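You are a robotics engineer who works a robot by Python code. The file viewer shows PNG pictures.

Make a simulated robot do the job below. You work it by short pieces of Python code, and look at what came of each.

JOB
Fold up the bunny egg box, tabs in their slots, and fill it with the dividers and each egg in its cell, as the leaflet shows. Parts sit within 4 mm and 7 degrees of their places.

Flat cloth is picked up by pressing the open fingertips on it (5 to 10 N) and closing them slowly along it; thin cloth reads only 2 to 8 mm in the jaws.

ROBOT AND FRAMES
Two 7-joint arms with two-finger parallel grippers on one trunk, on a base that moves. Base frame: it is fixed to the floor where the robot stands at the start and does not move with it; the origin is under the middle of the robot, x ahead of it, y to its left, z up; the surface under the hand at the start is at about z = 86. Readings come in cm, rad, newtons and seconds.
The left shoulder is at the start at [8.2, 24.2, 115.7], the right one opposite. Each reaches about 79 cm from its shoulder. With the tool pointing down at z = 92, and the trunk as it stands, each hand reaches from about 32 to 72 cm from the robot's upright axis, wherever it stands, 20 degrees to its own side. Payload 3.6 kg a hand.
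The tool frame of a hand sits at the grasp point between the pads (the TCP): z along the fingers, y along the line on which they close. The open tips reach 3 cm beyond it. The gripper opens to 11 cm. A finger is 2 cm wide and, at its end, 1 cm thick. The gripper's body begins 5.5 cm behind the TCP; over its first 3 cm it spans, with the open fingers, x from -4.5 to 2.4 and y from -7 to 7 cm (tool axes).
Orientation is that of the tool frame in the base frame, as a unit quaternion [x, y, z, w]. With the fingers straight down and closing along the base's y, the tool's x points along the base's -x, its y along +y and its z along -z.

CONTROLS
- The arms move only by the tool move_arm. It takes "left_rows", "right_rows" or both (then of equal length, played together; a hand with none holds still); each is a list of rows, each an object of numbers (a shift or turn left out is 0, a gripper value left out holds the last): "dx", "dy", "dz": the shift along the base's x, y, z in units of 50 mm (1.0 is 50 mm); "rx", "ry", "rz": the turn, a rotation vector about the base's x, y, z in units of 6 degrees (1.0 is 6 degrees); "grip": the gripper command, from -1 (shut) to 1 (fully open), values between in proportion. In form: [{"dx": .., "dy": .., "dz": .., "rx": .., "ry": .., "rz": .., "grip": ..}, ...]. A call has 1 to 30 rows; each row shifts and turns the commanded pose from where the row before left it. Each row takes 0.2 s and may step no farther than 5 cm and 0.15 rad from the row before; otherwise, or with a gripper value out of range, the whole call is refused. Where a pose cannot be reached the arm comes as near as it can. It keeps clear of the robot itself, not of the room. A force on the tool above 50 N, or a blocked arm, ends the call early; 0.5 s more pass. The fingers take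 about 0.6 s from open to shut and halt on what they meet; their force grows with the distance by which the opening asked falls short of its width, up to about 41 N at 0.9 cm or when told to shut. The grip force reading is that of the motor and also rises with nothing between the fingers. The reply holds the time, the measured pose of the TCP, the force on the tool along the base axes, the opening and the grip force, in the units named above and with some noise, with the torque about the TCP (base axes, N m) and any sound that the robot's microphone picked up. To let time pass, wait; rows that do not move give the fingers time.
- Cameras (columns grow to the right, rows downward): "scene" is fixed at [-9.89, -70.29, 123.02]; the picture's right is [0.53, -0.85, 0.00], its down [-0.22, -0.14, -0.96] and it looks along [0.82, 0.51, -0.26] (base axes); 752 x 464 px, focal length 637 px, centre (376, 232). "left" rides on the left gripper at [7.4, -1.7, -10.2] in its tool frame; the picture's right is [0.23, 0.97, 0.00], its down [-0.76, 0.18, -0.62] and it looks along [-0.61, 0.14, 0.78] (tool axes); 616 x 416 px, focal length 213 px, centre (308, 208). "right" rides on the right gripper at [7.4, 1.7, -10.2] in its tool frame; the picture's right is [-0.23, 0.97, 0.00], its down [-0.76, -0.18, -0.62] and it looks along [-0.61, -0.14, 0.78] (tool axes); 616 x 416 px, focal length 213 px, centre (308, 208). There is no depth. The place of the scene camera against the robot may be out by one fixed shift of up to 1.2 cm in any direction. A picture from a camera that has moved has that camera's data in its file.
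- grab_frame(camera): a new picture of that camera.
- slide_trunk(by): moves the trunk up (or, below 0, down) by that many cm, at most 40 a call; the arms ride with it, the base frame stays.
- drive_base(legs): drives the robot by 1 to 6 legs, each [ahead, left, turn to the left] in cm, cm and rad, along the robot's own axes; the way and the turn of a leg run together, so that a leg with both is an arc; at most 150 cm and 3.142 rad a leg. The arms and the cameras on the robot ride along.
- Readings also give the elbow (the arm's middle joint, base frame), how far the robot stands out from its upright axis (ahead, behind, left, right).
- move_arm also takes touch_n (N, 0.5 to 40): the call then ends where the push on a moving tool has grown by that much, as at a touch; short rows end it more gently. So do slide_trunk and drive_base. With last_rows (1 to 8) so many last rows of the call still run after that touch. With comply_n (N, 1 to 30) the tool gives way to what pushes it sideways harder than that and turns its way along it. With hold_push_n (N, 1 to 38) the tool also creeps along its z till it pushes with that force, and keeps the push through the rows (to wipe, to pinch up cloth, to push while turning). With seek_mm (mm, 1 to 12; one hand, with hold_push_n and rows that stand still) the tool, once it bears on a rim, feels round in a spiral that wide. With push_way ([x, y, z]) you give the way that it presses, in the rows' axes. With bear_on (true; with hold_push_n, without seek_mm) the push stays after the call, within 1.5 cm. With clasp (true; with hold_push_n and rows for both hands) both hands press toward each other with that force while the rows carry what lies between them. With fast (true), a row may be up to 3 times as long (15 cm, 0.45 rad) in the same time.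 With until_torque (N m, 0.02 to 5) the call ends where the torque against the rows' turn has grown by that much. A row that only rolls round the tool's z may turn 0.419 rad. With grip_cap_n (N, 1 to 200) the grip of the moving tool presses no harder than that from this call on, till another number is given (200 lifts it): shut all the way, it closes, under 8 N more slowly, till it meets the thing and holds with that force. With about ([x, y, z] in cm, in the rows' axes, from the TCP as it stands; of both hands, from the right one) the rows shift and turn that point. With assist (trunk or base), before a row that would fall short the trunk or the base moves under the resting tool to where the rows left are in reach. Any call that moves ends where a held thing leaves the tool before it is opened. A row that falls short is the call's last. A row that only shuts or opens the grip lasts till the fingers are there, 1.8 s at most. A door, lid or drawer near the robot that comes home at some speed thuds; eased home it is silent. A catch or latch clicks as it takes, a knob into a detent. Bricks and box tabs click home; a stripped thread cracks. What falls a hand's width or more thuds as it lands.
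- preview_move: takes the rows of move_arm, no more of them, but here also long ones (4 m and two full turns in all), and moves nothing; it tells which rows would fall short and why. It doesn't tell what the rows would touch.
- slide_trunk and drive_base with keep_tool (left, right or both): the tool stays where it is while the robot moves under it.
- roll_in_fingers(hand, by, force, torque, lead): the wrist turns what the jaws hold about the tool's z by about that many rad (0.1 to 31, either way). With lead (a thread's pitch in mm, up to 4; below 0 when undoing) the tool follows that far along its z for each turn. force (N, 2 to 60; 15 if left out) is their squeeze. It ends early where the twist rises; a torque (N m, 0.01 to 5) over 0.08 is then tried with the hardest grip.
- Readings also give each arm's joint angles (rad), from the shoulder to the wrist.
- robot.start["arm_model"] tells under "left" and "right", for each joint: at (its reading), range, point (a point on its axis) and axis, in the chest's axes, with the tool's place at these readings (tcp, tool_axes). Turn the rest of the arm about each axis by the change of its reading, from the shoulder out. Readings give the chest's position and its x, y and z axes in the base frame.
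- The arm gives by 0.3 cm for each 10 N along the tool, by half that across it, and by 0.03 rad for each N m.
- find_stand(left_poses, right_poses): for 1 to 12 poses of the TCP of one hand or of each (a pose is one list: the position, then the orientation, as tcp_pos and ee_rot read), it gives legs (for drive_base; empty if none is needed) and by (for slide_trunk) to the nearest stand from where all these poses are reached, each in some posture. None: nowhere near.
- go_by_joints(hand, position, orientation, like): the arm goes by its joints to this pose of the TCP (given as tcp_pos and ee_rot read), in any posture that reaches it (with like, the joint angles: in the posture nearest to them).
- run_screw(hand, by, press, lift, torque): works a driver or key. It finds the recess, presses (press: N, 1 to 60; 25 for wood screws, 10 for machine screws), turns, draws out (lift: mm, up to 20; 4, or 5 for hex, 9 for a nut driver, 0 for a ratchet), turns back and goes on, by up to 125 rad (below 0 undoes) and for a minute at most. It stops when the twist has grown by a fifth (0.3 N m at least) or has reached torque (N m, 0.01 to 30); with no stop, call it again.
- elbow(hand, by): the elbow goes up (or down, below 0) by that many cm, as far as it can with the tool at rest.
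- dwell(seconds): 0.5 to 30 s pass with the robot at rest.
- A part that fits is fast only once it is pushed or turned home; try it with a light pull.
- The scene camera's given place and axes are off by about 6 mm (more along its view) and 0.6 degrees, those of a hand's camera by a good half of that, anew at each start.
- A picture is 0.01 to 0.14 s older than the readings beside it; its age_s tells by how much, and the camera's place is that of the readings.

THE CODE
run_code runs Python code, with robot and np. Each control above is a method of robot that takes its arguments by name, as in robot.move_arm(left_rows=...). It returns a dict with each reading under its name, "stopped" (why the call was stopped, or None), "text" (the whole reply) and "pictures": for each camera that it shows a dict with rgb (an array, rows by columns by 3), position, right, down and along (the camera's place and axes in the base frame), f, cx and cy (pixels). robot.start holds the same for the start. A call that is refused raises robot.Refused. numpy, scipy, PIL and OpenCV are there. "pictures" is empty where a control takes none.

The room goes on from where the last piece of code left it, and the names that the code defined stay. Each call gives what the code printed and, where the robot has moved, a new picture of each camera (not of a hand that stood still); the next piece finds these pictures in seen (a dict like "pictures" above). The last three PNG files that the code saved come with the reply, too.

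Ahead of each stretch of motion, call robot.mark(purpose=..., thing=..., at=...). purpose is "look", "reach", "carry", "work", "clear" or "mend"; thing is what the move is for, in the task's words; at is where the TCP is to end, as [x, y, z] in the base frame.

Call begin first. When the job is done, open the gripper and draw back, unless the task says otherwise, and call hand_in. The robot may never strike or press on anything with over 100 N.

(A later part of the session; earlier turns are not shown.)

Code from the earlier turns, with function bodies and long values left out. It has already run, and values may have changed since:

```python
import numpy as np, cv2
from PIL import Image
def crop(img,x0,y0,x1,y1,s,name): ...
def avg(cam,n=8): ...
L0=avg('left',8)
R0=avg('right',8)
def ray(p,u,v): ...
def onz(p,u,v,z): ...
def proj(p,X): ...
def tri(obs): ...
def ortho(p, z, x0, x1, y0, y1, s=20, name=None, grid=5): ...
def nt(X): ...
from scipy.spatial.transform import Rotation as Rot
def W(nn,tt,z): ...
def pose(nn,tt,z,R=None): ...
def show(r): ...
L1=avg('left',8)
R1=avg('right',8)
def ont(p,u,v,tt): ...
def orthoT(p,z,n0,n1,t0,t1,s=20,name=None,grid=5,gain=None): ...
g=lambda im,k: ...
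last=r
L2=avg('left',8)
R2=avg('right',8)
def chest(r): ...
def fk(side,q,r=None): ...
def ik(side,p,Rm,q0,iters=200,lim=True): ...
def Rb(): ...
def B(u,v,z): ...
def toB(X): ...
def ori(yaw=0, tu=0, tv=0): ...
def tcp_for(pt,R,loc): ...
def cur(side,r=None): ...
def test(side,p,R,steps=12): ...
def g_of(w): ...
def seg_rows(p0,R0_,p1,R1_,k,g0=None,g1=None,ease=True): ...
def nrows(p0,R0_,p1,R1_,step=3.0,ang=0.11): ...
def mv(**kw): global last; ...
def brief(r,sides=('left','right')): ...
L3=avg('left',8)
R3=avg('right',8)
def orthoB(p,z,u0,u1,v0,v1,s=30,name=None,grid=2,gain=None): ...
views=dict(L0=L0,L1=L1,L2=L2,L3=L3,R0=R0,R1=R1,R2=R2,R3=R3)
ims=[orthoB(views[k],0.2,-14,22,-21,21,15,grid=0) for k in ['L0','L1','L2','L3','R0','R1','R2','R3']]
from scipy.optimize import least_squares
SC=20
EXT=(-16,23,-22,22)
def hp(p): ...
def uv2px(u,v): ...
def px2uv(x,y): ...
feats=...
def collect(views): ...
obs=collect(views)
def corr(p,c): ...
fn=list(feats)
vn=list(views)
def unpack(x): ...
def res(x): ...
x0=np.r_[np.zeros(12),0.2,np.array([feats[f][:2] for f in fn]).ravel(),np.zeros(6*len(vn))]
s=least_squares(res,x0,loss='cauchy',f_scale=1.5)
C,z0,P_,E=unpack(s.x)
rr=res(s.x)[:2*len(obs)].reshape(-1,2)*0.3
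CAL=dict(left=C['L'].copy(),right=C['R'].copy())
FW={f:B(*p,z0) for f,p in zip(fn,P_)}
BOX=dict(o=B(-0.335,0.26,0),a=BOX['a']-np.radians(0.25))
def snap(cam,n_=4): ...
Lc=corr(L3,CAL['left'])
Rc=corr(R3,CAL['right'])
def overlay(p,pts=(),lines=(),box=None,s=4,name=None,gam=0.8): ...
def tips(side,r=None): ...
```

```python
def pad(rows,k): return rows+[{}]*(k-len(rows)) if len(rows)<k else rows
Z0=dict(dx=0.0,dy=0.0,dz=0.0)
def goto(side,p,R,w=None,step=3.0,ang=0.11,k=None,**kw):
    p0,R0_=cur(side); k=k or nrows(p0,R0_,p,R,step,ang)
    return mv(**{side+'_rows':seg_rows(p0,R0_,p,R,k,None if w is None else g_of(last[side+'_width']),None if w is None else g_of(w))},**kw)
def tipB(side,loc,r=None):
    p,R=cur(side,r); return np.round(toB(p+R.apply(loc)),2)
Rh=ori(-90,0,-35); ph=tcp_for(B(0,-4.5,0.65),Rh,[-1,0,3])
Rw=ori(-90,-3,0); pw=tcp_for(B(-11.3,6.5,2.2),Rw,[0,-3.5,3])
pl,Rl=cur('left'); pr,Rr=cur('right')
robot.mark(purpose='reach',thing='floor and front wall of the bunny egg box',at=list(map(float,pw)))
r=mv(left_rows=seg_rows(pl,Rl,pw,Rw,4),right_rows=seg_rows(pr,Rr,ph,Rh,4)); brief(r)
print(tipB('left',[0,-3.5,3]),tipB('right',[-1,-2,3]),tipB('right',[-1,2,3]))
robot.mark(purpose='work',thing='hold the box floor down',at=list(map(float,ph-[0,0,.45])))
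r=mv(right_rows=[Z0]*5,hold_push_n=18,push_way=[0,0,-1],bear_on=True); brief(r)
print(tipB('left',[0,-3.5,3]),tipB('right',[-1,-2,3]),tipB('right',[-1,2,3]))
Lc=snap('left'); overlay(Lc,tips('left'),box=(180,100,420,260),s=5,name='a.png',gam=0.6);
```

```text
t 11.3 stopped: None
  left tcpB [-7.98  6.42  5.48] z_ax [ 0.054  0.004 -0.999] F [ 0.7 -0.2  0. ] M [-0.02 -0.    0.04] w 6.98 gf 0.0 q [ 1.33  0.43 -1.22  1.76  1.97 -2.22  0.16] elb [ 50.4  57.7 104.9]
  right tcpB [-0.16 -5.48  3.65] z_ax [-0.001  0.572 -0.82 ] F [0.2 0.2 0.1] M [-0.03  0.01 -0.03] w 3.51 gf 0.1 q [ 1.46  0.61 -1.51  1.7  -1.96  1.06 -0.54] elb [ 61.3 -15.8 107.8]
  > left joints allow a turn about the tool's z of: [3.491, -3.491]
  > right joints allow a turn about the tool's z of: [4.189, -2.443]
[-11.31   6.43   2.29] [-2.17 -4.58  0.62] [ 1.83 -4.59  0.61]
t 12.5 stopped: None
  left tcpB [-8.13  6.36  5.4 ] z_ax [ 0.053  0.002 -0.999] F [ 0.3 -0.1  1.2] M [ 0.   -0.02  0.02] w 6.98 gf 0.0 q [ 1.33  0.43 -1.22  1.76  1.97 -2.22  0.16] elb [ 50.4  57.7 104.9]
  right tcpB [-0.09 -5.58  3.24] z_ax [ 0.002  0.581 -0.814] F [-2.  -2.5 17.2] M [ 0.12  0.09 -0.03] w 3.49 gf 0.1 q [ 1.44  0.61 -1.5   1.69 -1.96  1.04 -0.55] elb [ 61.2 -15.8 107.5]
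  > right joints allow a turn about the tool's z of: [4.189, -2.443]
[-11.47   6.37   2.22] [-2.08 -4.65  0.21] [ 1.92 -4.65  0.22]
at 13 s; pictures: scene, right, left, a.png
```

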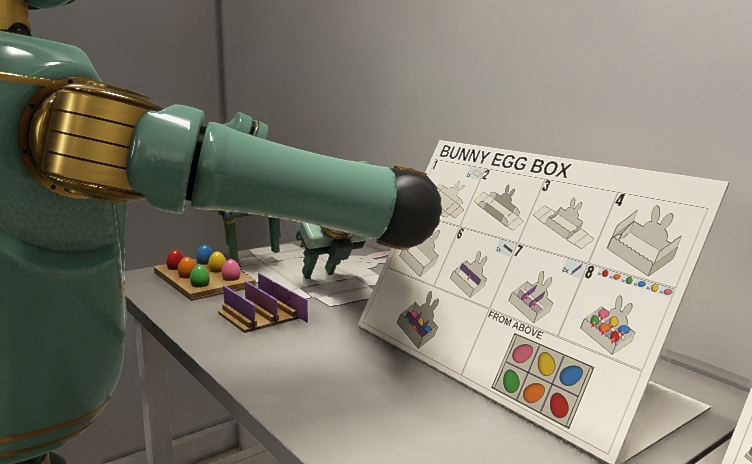

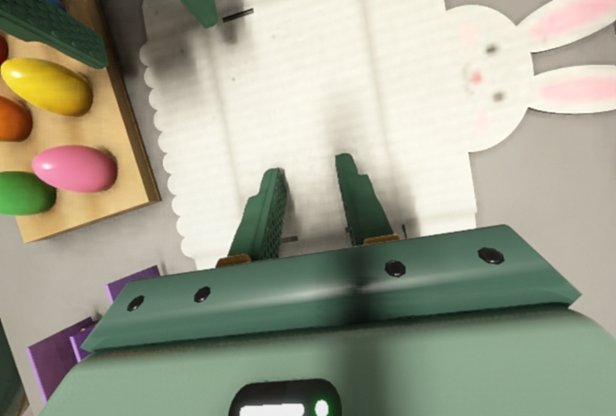

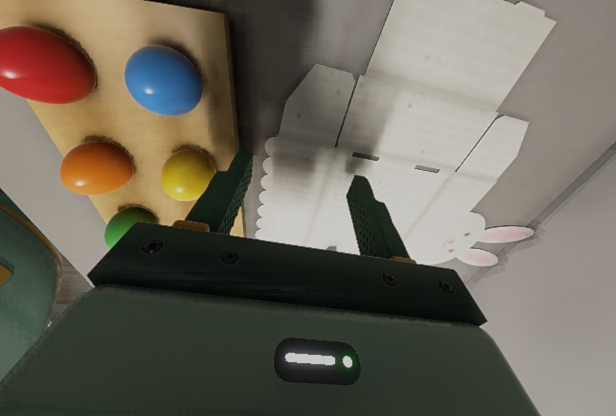

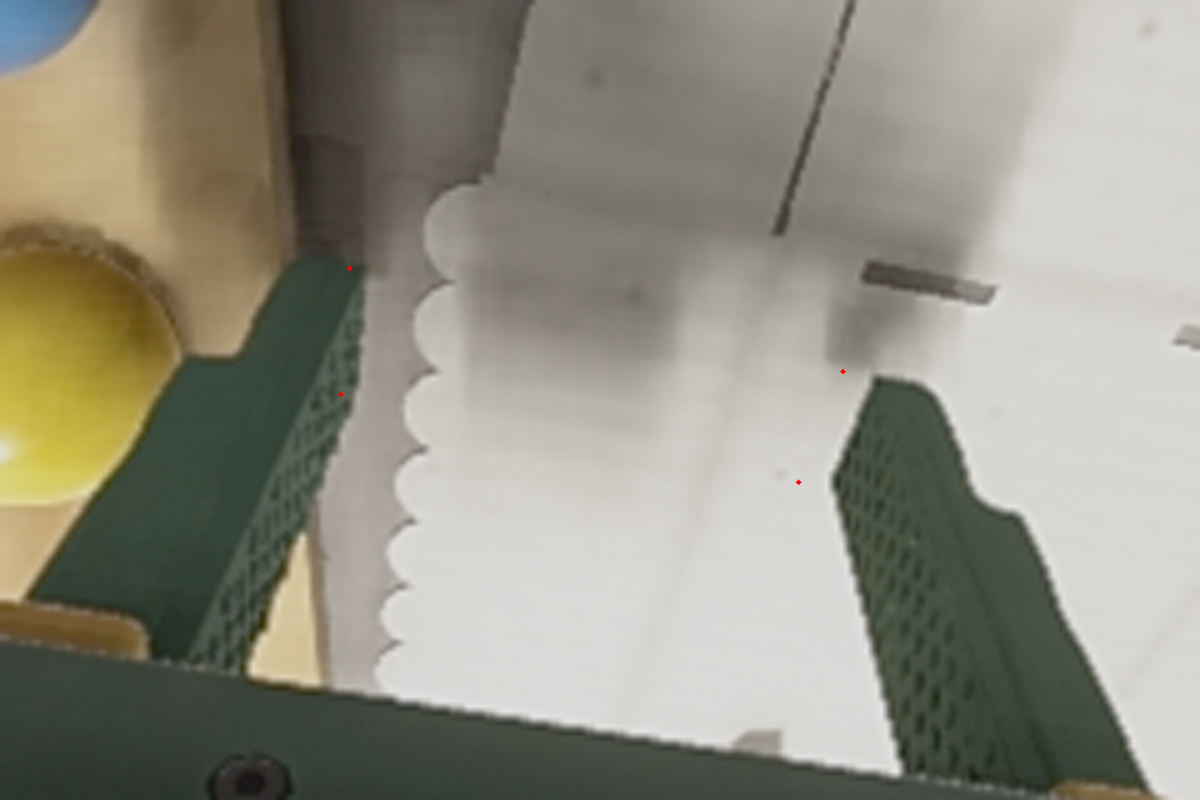

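```python
def mount(side):
    sg=-1 if side=='left' else 1; a=np.radians(13.2); b=np.radians(38.5)
    e=np.array([np.cos(a),sg*np.sin(a),0]); al=-e*np.sin(b)+np.array([0,0,np.cos(b)]); ri=np.array([-sg*np.sin(a),np.cos(a),0]); dn=np.cross(al,ri)
    return np.array([7.4,sg*1.735,-10.22]),np.array([ri,dn,al]).T
def pose_from_pic(side,p):
    m,Am=mount(side); A=np.array([p['right'],p['down'],p['along']],float).T
    R=Rot.from_matrix(A@Am.T); return np.array(p['position'])-R.apply(m),R
def cur(side,r=None):
    return pose_from_pic(side,robot.grab_frame(camera=side)['pictures'][side])
for s in ('left','right'):
    p,R=pose_from_pic(s,robot.start['pictures'][s]); print(np.round(mount(s)[1].T,3).tolist(),np.round(p,2),robot.start[s+'_tcp_pos'],np.round(R.as_quat(),4))
    p,R=cur(s); print(np.round(p,2),last[s+'_tcp_pos'],np.round(fk(s,last[s+'_joint angles'])[0],2),np.round(R.as_quat(),4),last[s+'_ee_rot'])
print(tipB('left',[0,-3.5,3]),tipB('right',[-1,-2,3]),tipB('right',[-1,2,3]))
Lc=snap('left'); Rc=snap('right')
overlay(Lc,tips('left'),box=(200,120,420,260),s=5,name='a.png',gam=0.6); overlay(Rc,tips('right'),box=(220,120,420,260),s=5,name='b.png',gam=0.6);
```

```text
[[0.228, 0.974, 0.0], [-0.762, 0.179, -0.623], [-0.606, 0.142, 0.783]] [ 46.42  18.43 118.01] [46.44, 18.42, 118.02] [-4.e-04  1.e+00 -1.e-04 -2.e-04]
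[75.22  8.26 91.43] [74.98, 8.37, 91.4] [74.99  8.43 91.55] [0.8512 0.5242 0.0157 0.0222] [0.851, 0.524, 0.015, 0.022]
[[-0.228, 0.974, 0.0], [-0.762, -0.179, -0.623], [-0.606, -0.142, 0.783]] [ 38.57 -14.65 116.06] [38.39, -14.72, 115.99] [-4.e-04  1.e+00 -5.e-04 -1.e-04]
[76.94 -5.82 89.31] [76.79, -5.91, 89.24] [76.76 -5.87 89.3 ] [ 0.8108  0.4998  0.26   -0.1585] [0.811, 0.499, 0.26, -0.159]
[-11.2    6.38   2.25] [-1.99 -4.51  0.28] [ 2.01 -4.51  0.29]
at 13 s; pictures: a.png, b.png
```

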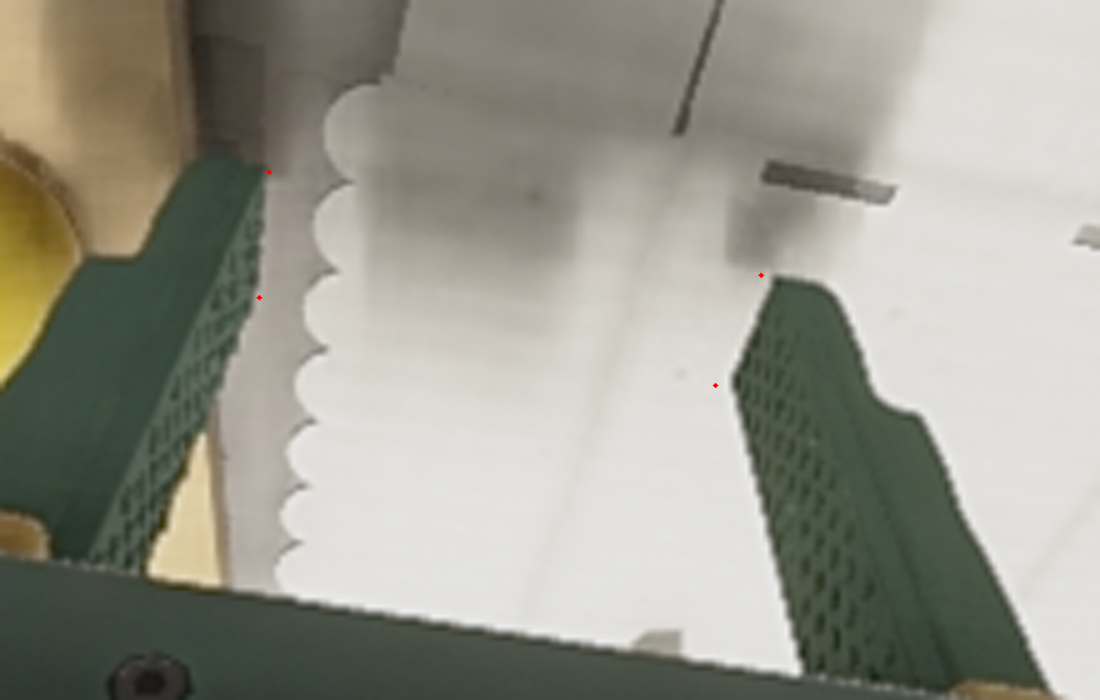

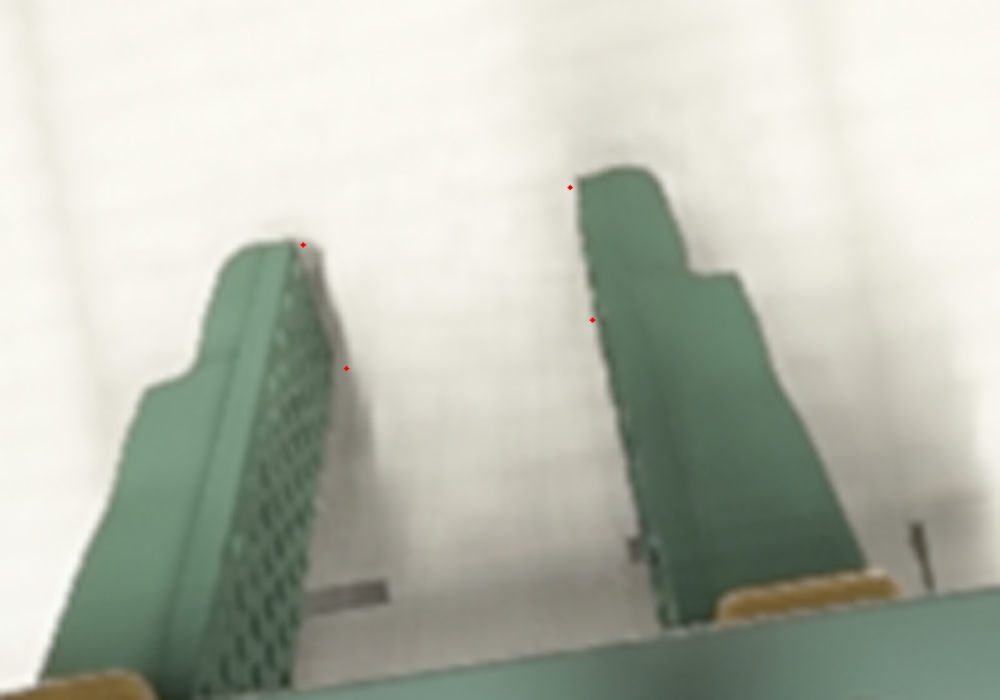

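```python
def rowB(du=0,dv=0,dz=0,**kw):
    d=Rb().apply([du,dv,dz])/5; return dict(dx=float(d[0]),dy=float(d[1]),dz=float(d[2]),**kw)
robot.mark(purpose='reach',thing='edge of the front wall',at=list(map(float,pw-[0,0,2.2])))
r=mv(left_rows=[rowB(dz=-0.45)]*4+[rowB(dz=-0.1)]*8,touch_n=3); brief(r)
print(tipB('left',[0,-3.5,3]),tipB('left',[0,3.5,3]))
Lc=snap('left'); overlay(Lc,tips('left'),box=(200,110,400,240),s=6,name='a.png',gam=0.6);
```

```text
t 15.2 stopped: stopped in row 11 (left hand): the force on the tool changed by as much as was asked; the commanded pose now lies on the row's line, as far along as the tool got
  left tcpB [-7.82  6.38  3.2 ] z_ax [ 0.052  0.004 -0.999] F [-0.9  0.8  0.6] M [ 0.02  0.09 -0.04] w 6.99 gf 0.1 q [ 1.28  0.42 -1.21  1.74  1.89 -2.18  0.12] elb [ 49.7  57.1 103.2]
  right tcpB [ 0.   -5.44  3.31] z_ax [ 0.002  0.579 -0.815] F [-1.6 -1.6 17.3] M [0.11 0.1  0.  ] w 3.49 gf 0.1 q [ 1.44  0.61 -1.5   1.69 -1.96  1.04 -0.55] elb [ 61.3 -15.9 107.7]
  > left joints allow a turn about the tool's z of: [3.316, -2.967]
  > stopped in row 11 (left hand): the force on the tool changed by as much as was asked; the commanded pose now lies on the row's line, as far along as the tool got
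[-11.16   6.39   0.02] [-4.17  6.39  0.38]
at 15 s; pictures: scene, left, a.png
```

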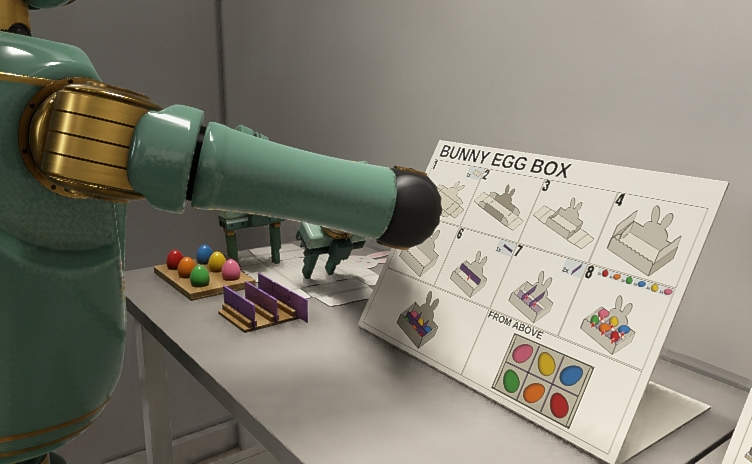

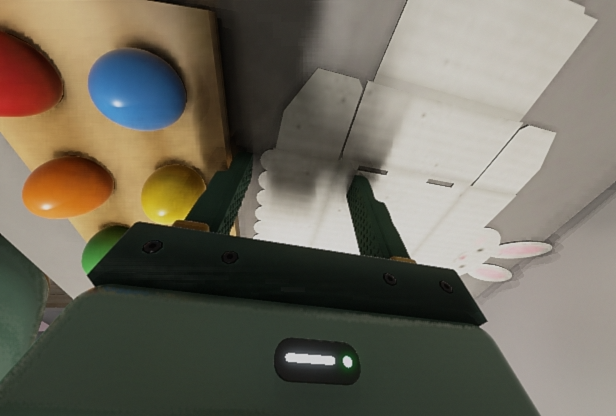

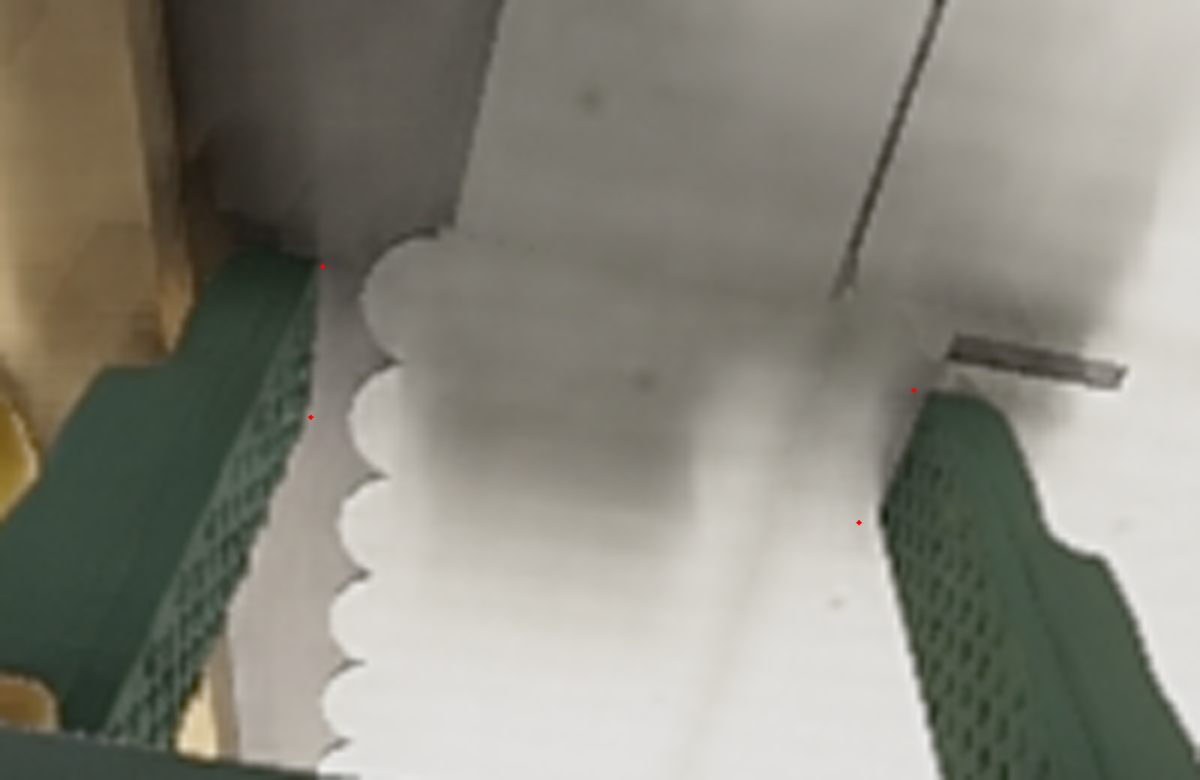

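```python
robot.mark(purpose='work',thing='fold up the front wall',at=list(map(float,cur('left')[0]+Rb().apply([0.5,0,0]))))
r=mv(left_rows=[rowB(du=0.08,dz=-0.04)]+[rowB(du=0.07)]*12,touch_n=6); brief(r)
print(tipB('left',[0,-3.5,3]),tipB('left',[0,3.5,3]))
Lc=snap('left'); overlay(Lc,tips('left'),box=(200,110,400,240),s=6,name='a.png',gam=0.6);
```

```text
t 18.0 stopped: None
  left tcpB [-7.13  6.42  3.25] z_ax [ 0.048  0.003 -0.999] F [-4.8  0.5  0.8] M [-0.06  0.14 -0.02] w 7.02 gf 1.7 q [ 1.28  0.4  -1.21  1.7   1.89 -2.18  0.09] elb [ 50.2  56.8 103.5]
  right tcpB [ 0.06 -5.44  3.31] z_ax [ 0.006  0.58  -0.815] F [ 0.5 -1.3 16.3] M [ 0.13  0.01 -0.14] w 3.49 gf 0.1 q [ 1.44  0.61 -1.5   1.69 -1.96  1.04 -0.55] elb [ 61.3 -15.9 107.7]
  > left joints allow a turn about the tool's z of: [3.316, -3.142]
[-10.48   6.44   0.09] [-3.49  6.42  0.42]
at 18 s; pictures: scene, left, a.png
```

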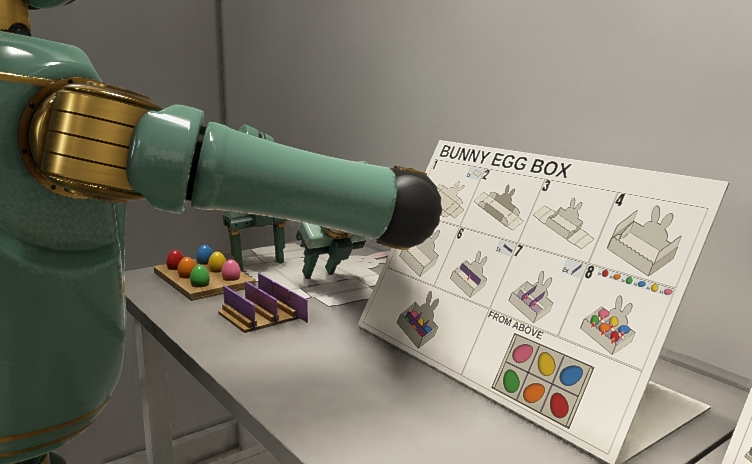

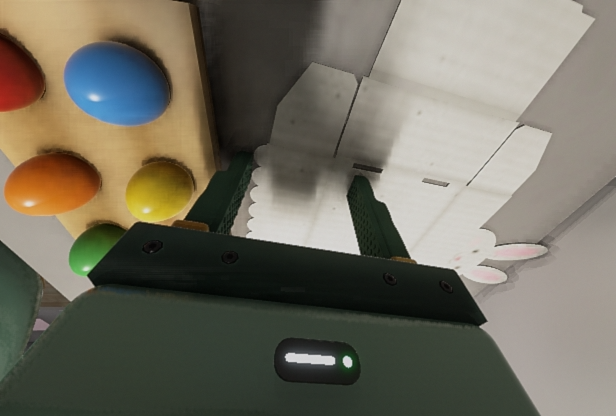

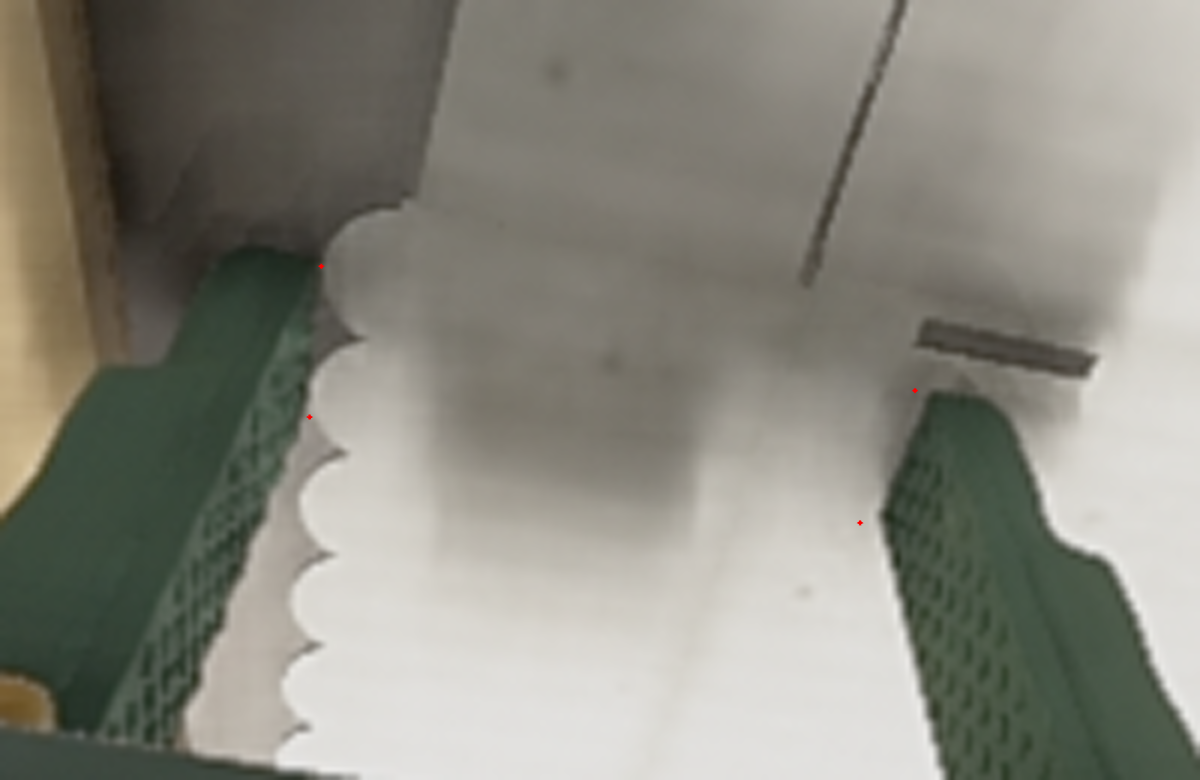

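```python
BOX1=dict(BOX)
MOD={f:toB(X)[:2] for f,X in FW.items()}
REFS={'L':hp(corr(L3,CAL['left']))[0],'R':hp(corr(R3,CAL['right']))[0],'L2':hp(corr(L2,CAL['left']))[0]}
def fitbox(ps,names=('sBL','sFL','sBR','sFR'),update=True,sw_=1.0,thr=0.6):
    global BOX
    A=[];Bp=[]
    for p in ps:
        H=hp(p)[0]
        for f in names:
            ref=REFS['L' if f.endswith('L') else 'L2']; hw=int((1.45 if f[0]=='s' else 0.95)*SC); c=np.round(uv2px(*MOD[f])).astype(int); sw=int(sw_*SC)
            T=ref[c[1]-hw:c[1]+hw,c[0]-hw:c[0]+hw]; I=H[c[1]-hw-sw:c[1]+hw+sw,c[0]-hw-sw:c[0]+hw+sw]
            m=cv2.matchTemplate(I,T,cv2.TM_CCOEFF_NORMED); j,i=np.unravel_index(m.argmax(),m.shape)
            if m.max()<thr or not(0<j<m.shape[0]-1 and 0<i<m.shape[1]-1): continue
            sp=lambda a,b,c_:(a-c_)/(2*(a-2*b+c_))
            d=np.array([-(j+sp(*m[j-1:j+2,i])-sw),-(i+sp(*m[j,i-1:i+2])-sw)])/SC
            A.append(MOD[f]);Bp.append(MOD[f]+d); print('  ',f,np.round(d,2),round(float(m.max()),2))
    A=np.array(A);Bp=np.array(Bp); a0=A.mean(0);b0=Bp.mean(0); H=(A-a0).T@(Bp-b0); ang=np.arctan2(H[0,1]-H[1,0],H[0,0]+H[1,1])
    Rz=np.array([[np.cos(ang),-np.sin(ang)],[np.sin(ang),np.cos(ang)]]); sh=b0-Rz@a0
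    print('shift',np.round(sh,2),'turn',round(np.degrees(ang),2),'res',np.round(np.abs(A@Rz.T+sh-Bp).max(),2))
    if update: BOX=dict(o=B(sh[0],sh[1],0),a=BOX['a']+ang)
fitbox([Lc],names=('sBL','sFL','cFL','oFL','oBL','iBL','fBL','fFL'))
print(tipB('left',[0,-3.5,3]))
def arc_rows(r0,a0,a1,k,sign,axis='u',dr=0):
    # panel edge at radius r0 from its hinge; sign=+1 moves toward +axis
    rows=[];A=np.radians(np.linspace(a0,a1,k+1)); rr=np.linspace(r0,r0+dr,k+1)
    h=-rr*np.cos(A)*sign; z=rr*np.sin(A)
    for i in range(k): rows.append(rowB(**{'d'+axis:h[i+1]-h[i],'dz':z[i+1]-z[i]}))
    return rows
robot.mark(purpose='work',thing='fold up the front wall',at=list(map(float,cur('left')[0]+Rb().apply([0.75,0,2.7]))))
r=mv(left_rows=arc_rows(5.5,0,30,6,+1,dr=-0.05)); brief(r)
print(tipB('left',[0,-3.5,3]))
Lc=snap('left'); overlay(Lc,tips('left'),box=(200,110,400,240),s=6,name='a.png',gam=0.6);
```

```text
sBL [ 0.42 -0.01] 0.98
   sFL [0.39 0.11] 0.62
   cFL [0.45 0.12] 0.82
   oFL [0.52 0.13] 0.95
   oBL [ 0.5  -0.08] 0.97
   fBL [ 0.49 -0.11] 1.0
   fFL [0.5  0.15] 0.92
shift [0.28 0.03] turn -0.98 res 0.03
[-10.87   6.22   0.09]
t 19.7 stopped: None
  left tcpB [-6.67  6.28  5.96] z_ax [ 0.053  0.002 -0.999] F [ 0.9 -0.1  0.4] M [ 0.   -0.01 -0.02] w 6.98 gf 0.1 q [ 1.36  0.39 -1.22  1.68  1.97 -2.21  0.11] elb [ 51.1  56.8 105.4]
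  right tcpB [-0.11 -5.48  3.31] z_ax [-0.004  0.58  -0.815] F [ 0.3 -2.  18. ] M [ 0.1   0.1  -0.12] w 3.49 gf 0.1 q [ 1.44  0.61 -1.5   1.69 -1.96  1.04 -0.55] elb [ 61.4 -16.  107.5]
  > left joints allow a turn about the tool's z of: [3.316, -3.665]
[-10.01   6.23   2.78]
at 20 s; pictures: scene, left, a.png
```

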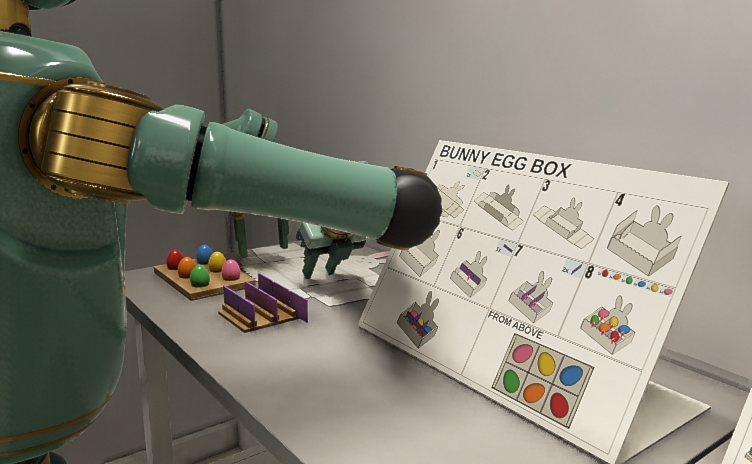

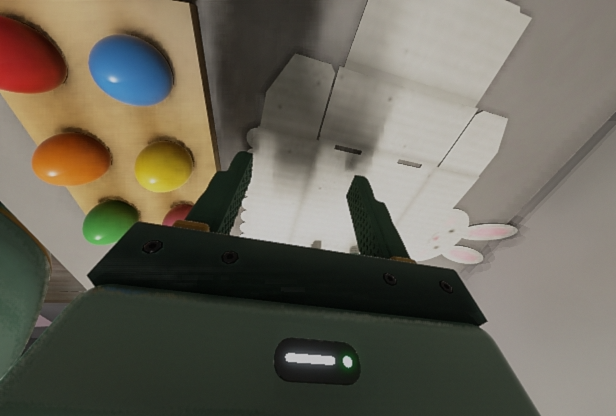

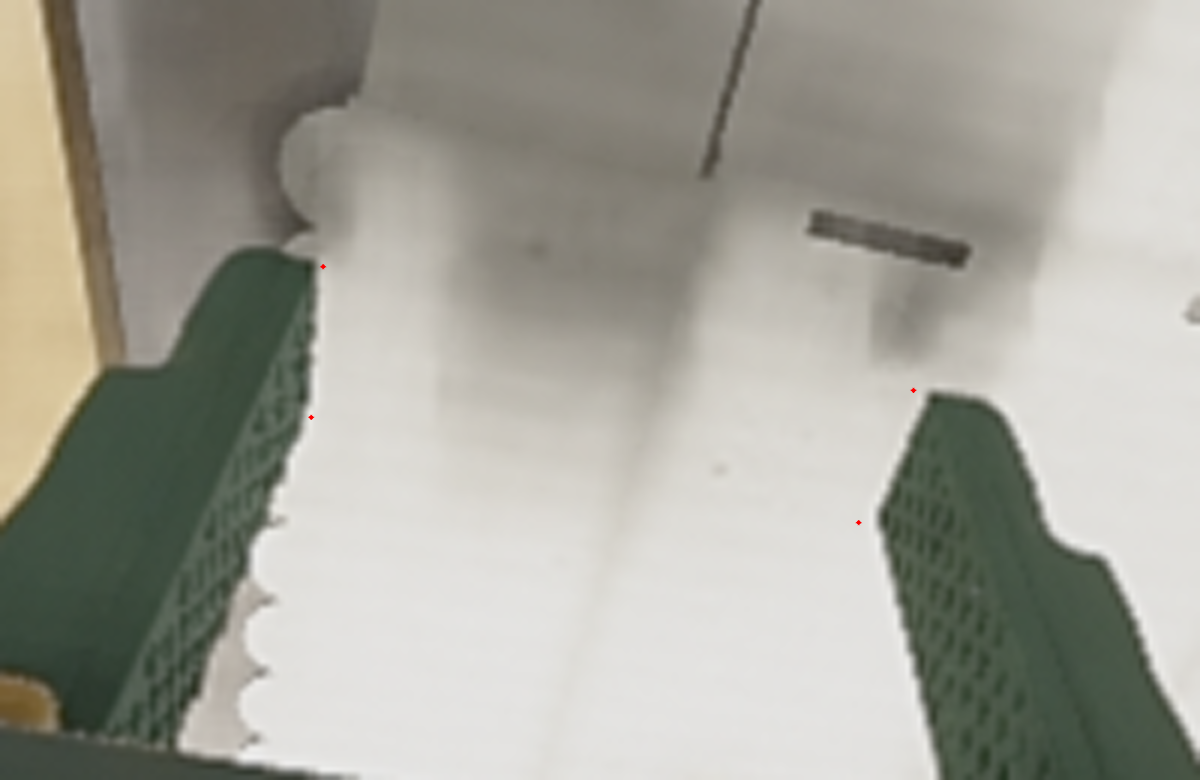

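```python
fitbox([Lc],names=('sBL','sFL','cFL','oBL','iBL','fBL'))
orthoB(Lc,0.2,-16,8,-4,20,45,'a.png',grid=1,gain=(30,230))
Rc=snap('right'); orthoB(Rc,0.2,-16,8,-12,12,45,'b.png',grid=1,gain=(30,255))
S=avg('scene',6); crop(S['rgb'],200,220,360,320,8,'c.png');
```

```text
sBL [-0.06 -0.02] 0.99
   sFL [-0.08  0.  ] 0.84
   cFL [-0.05  0.  ] 0.84
   oBL [-0.06 -0.03] 0.97
   iBL [ 0.05 -0.41] 0.94
   fBL [-0.07 -0.06] 0.99
shift [-0.17 -0.06] turn -0.61 res 0.29
at 20 s; pictures: a.png, b.png, c.png
```

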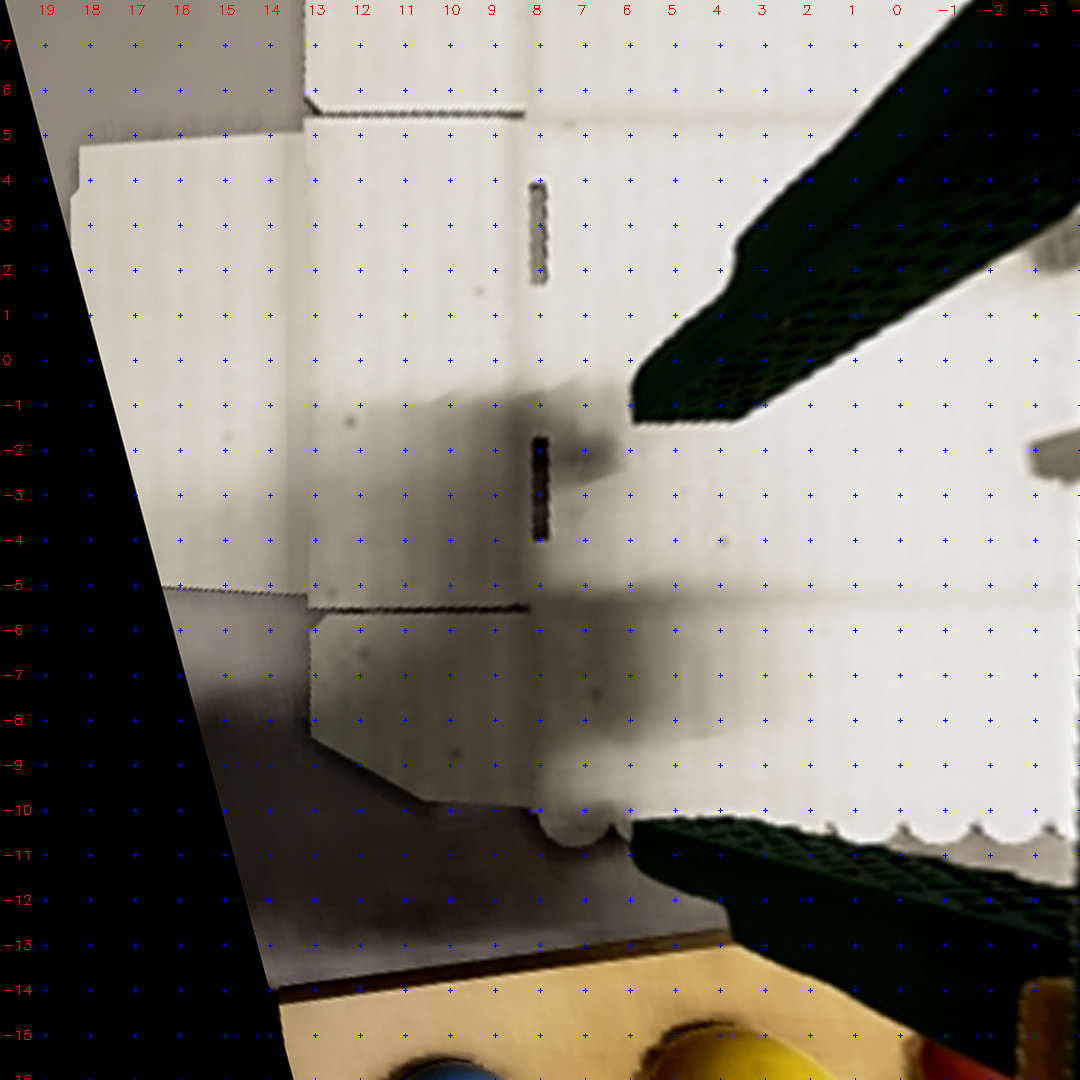

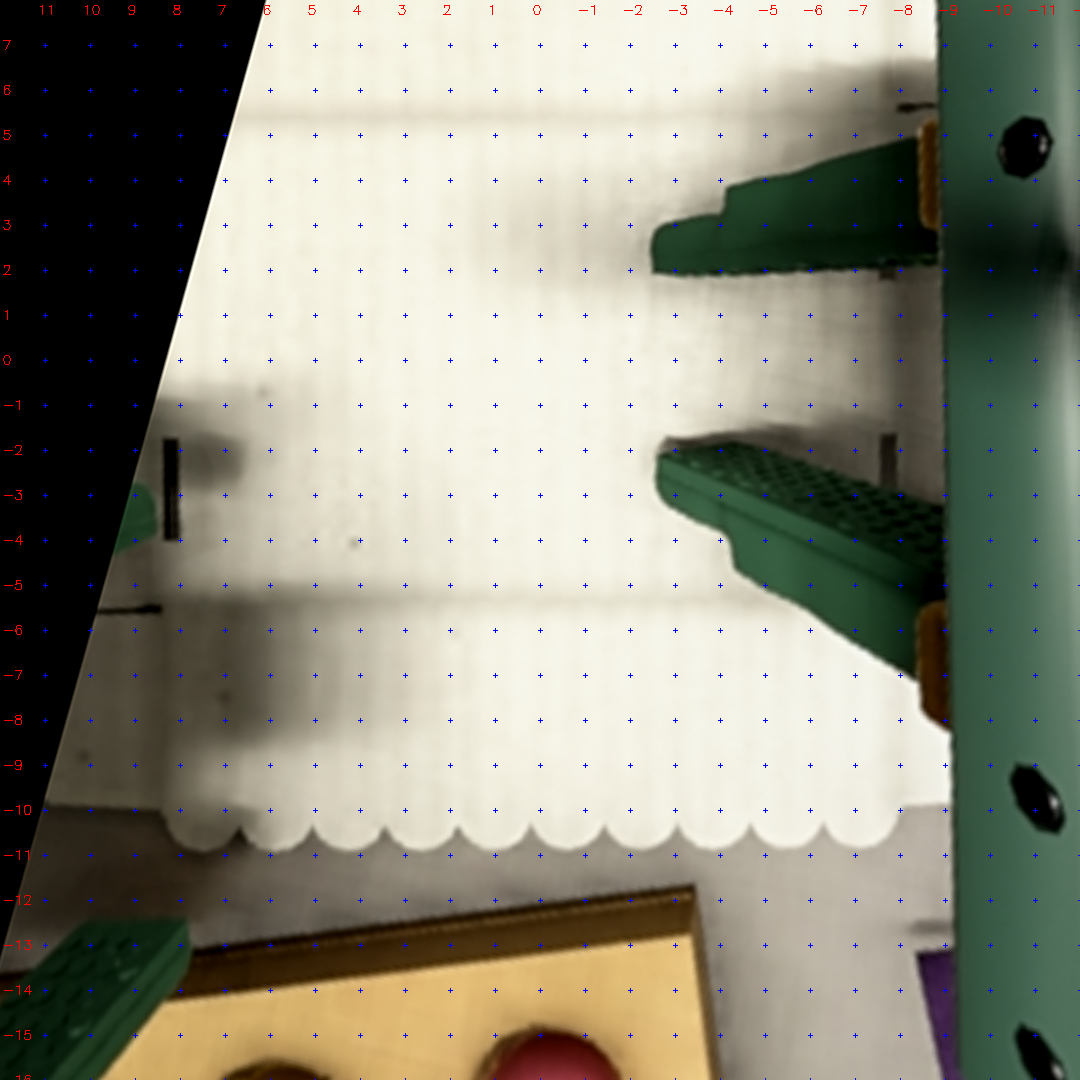

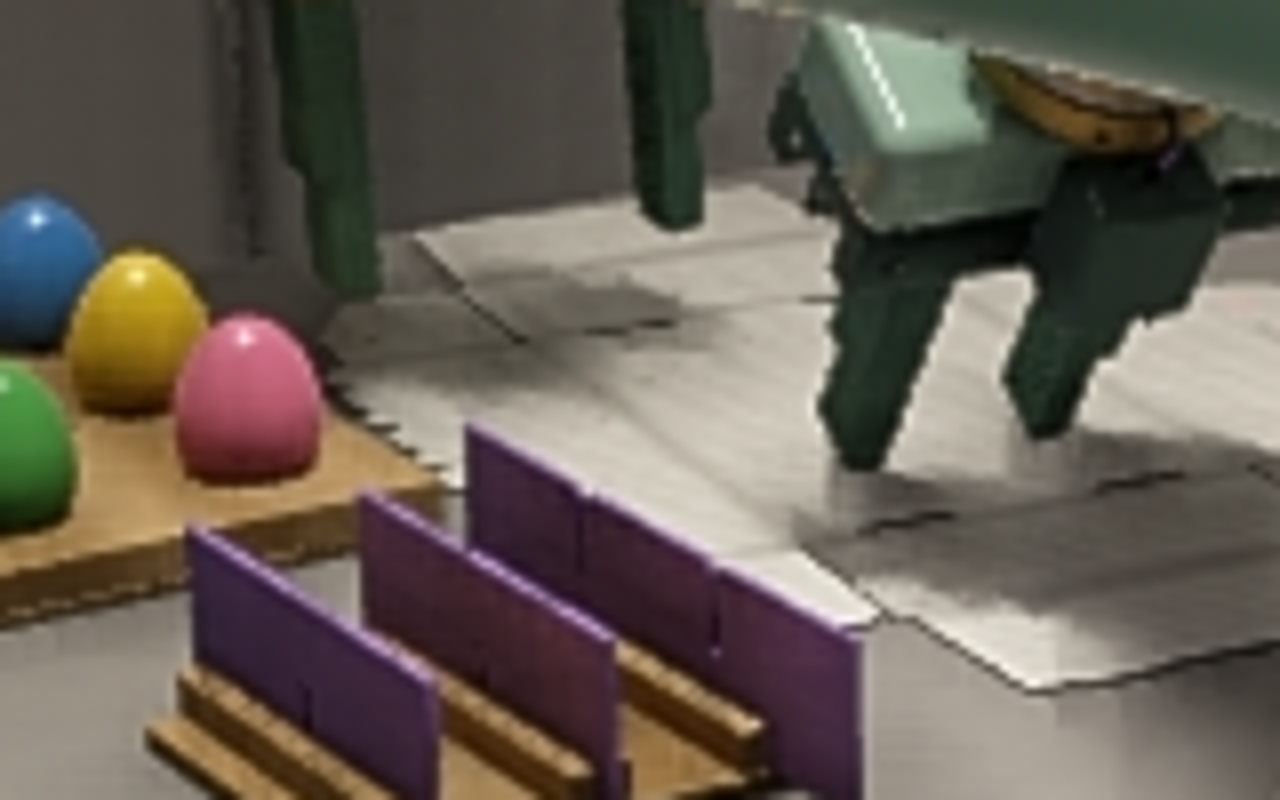

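```python
fitbox([Lc,Rc],names=('sBL','sFL','cFL','oBL','fBL','wFL','wFR'))
Rw=ori(-90,-1.9,0); pw=tcp_for(B(-11.3,6.4,0.5),Rw,[0,-3.5,3])
robot.mark(purpose='mend',thing='edge of the front wall',at=list(map(float,pw-[0,0,.5])))
p0,R0_=cur('left')
r=mv(left_rows=seg_rows(p0,R0_,pw,Rw,4)+[rowB(dz=-0.12)]*6,touch_n=3); brief(r,['left']); print(tipB('left',[0,-3.5,3]),tipB('left',[0,3.5,3]))
r=mv(left_rows=[rowB(du=0.1,dz=-0.02)]*8,touch_n=4); brief(r,['left']); print(tipB('left',[0,-3.5,3]),tipB('left',[0,3.5,3]))
r=mv(left_rows=[rowB(dz=-0.1)]*3+[Z0]*2); brief(r,['left']); print(tipB('left',[0,-3.5,3]),tipB('left',[0,3.5,3]))
Lc=snap('left'); overlay(Lc,tips('left'),box=(200,110,400,240),s=6,name='a.png',gam=0.6);
```

```text
sBL [0.02 0.07] 0.98
   sFL [-0.    0.03] 0.84
   cFL [ 0.02 -0.  ] 0.83
   oBL [-0.03  0.08] 0.96
   fBL [-0.04  0.1 ] 1.0
   cFL [0.01 0.07] 0.68
   wFR [-0.05  0.24] 0.63
shift [-0.03  0.08] turn -0.13 res 0.14
t 22.6 stopped: stopped in row 10 (left hand): the force on the tool changed by as much as was asked; the commanded pose now lies on the row's line, as far along as the tool got
  left tcpB [-7.86  6.42  3.16] z_ax [ 0.036  0.005 -0.999] F [ 0.  -0.2  0.9] M [0.01 0.04 0.02] w 6.98 gf 0.0 q [ 1.29  0.42 -1.22  1.71  1.91 -2.18  0.07] elb [ 50.1  57.1 103.5]
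  > left joints allow a turn about the tool's z of: [3.316, -3.142]
  > stopped in row 10 (left hand): the force on the tool changed by as much as was asked; the commanded pose now lies on the row's line, as far along as the tool got
[-11.25   6.43   0.04] [-4.26  6.45  0.29]
t 23.7 stopped: stopped in row 3 (left hand): the force on the tool changed by as much as was asked; the commanded pose now lies on the row's line, as far along as the tool got
  left tcpB [-7.71  6.36  3.1 ] z_ax [ 0.036  0.008 -0.999] F [-0.2  0.4  0.5] M [-0.03  0.01 -0.02] w 6.98 gf 0.0 q [ 1.3   0.41 -1.23  1.71  1.91 -2.18  0.07] elb [ 50.5  57.  103.8]
  > left joints allow a turn about the tool's z of: [3.316, -3.142]
  > stopped in row 3 (left hand): the force on the tool changed by as much as was asked; the commanded pose now lies on the row's line, as far along as the tool got
[-11.1    6.37  -0.02] [-4.11  6.39  0.23]
t 24.8 stopped: None
  left tcpB [-7.81  6.47  3.1 ] z_ax [ 0.028  0.006 -1.   ] F [-1.7  0.2  6.6] M [-0.03  0.33 -0.03] w 7.01 gf 0.3 q [ 1.3   0.41 -1.23  1.7   1.92 -2.18  0.06] elb [ 49.9  57.  103.6]
  > left joints allow a turn about the tool's z of: [3.316, -3.142]
[-11.22   6.48   0.  ] [-4.22  6.49  0.2 ]
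at 25 s; pictures: scene, left, a.png
```

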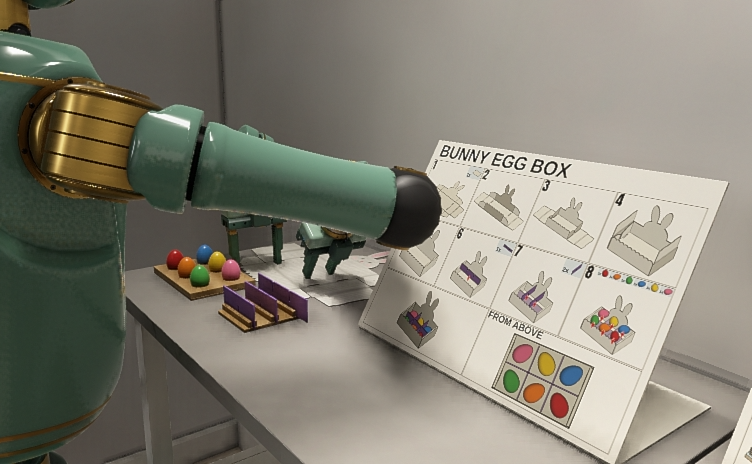

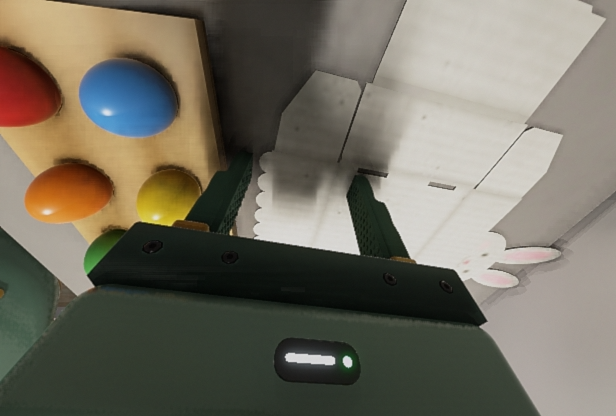

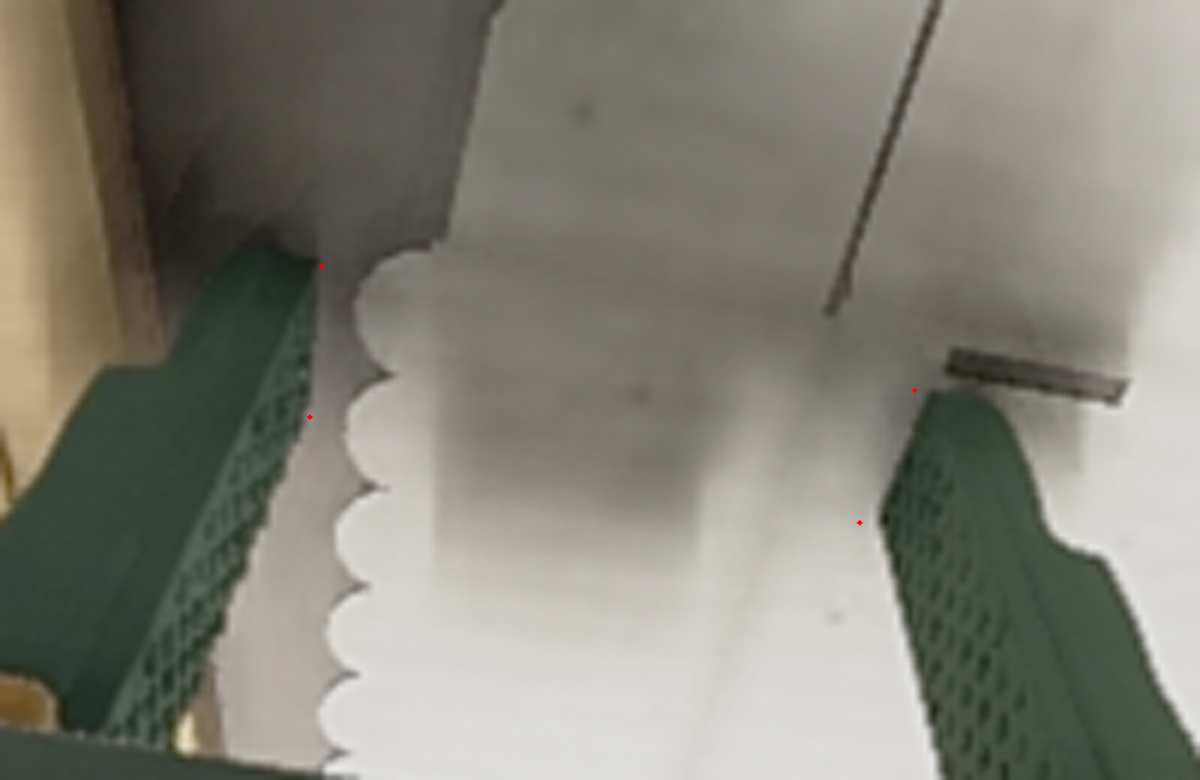

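```python
r=mv(left_rows=[rowB(du=0.15)]*5+[Z0]*2); brief(r); print(tipB('left',[0,-3.5,3]),tipB('left',[0,3.5,3]))
Lc=snap('left'); overlay(Lc,tips('left'),box=(200,110,400,240),s=6,name='a.png',gam=0.6);
fitbox([Lc],names=('sBL','sFL','cFL','oBL','fBL'),update=False)
```

```text
t 26.3 stopped: None
  left tcpB [-7.19  6.47  3.07] z_ax [ 0.024  0.002 -1.   ] F [-8.   0.9  7.5] M [ 0.02  0.43 -0.02] w 7.09 gf 3.1 q [ 1.3   0.4  -1.22  1.67  1.92 -2.17  0.04] elb [ 50.4  56.8 103.9]
  right tcpB [ 0.11 -5.4   3.17] z_ax [-0.01   0.58  -0.815] F [ 3.  -1.9 17.7] M [ 0.07  0.07 -0.06] w 3.49 gf 0.0 q [ 1.44  0.61 -1.5   1.69 -1.96  1.04 -0.55] elb [ 61.4 -16.  107.5]
  > left joints allow a turn about the tool's z of: [3.316, -3.142]
[-1.062e+01  6.480e+00 -1.000e-02] [-3.62  6.47  0.16]
   sBL [0.21 0.05] 0.99
   sFL [0.2  0.03] 0.63
   cFL [ 0.23 -0.1 ] 0.8
   oBL [0.17 0.04] 0.94
   fBL [0.18 0.05] 0.99
shift [ 0.28 -0.  ] turn 0.48 res 0.05
at 26 s; pictures: scene, left, a.png
```

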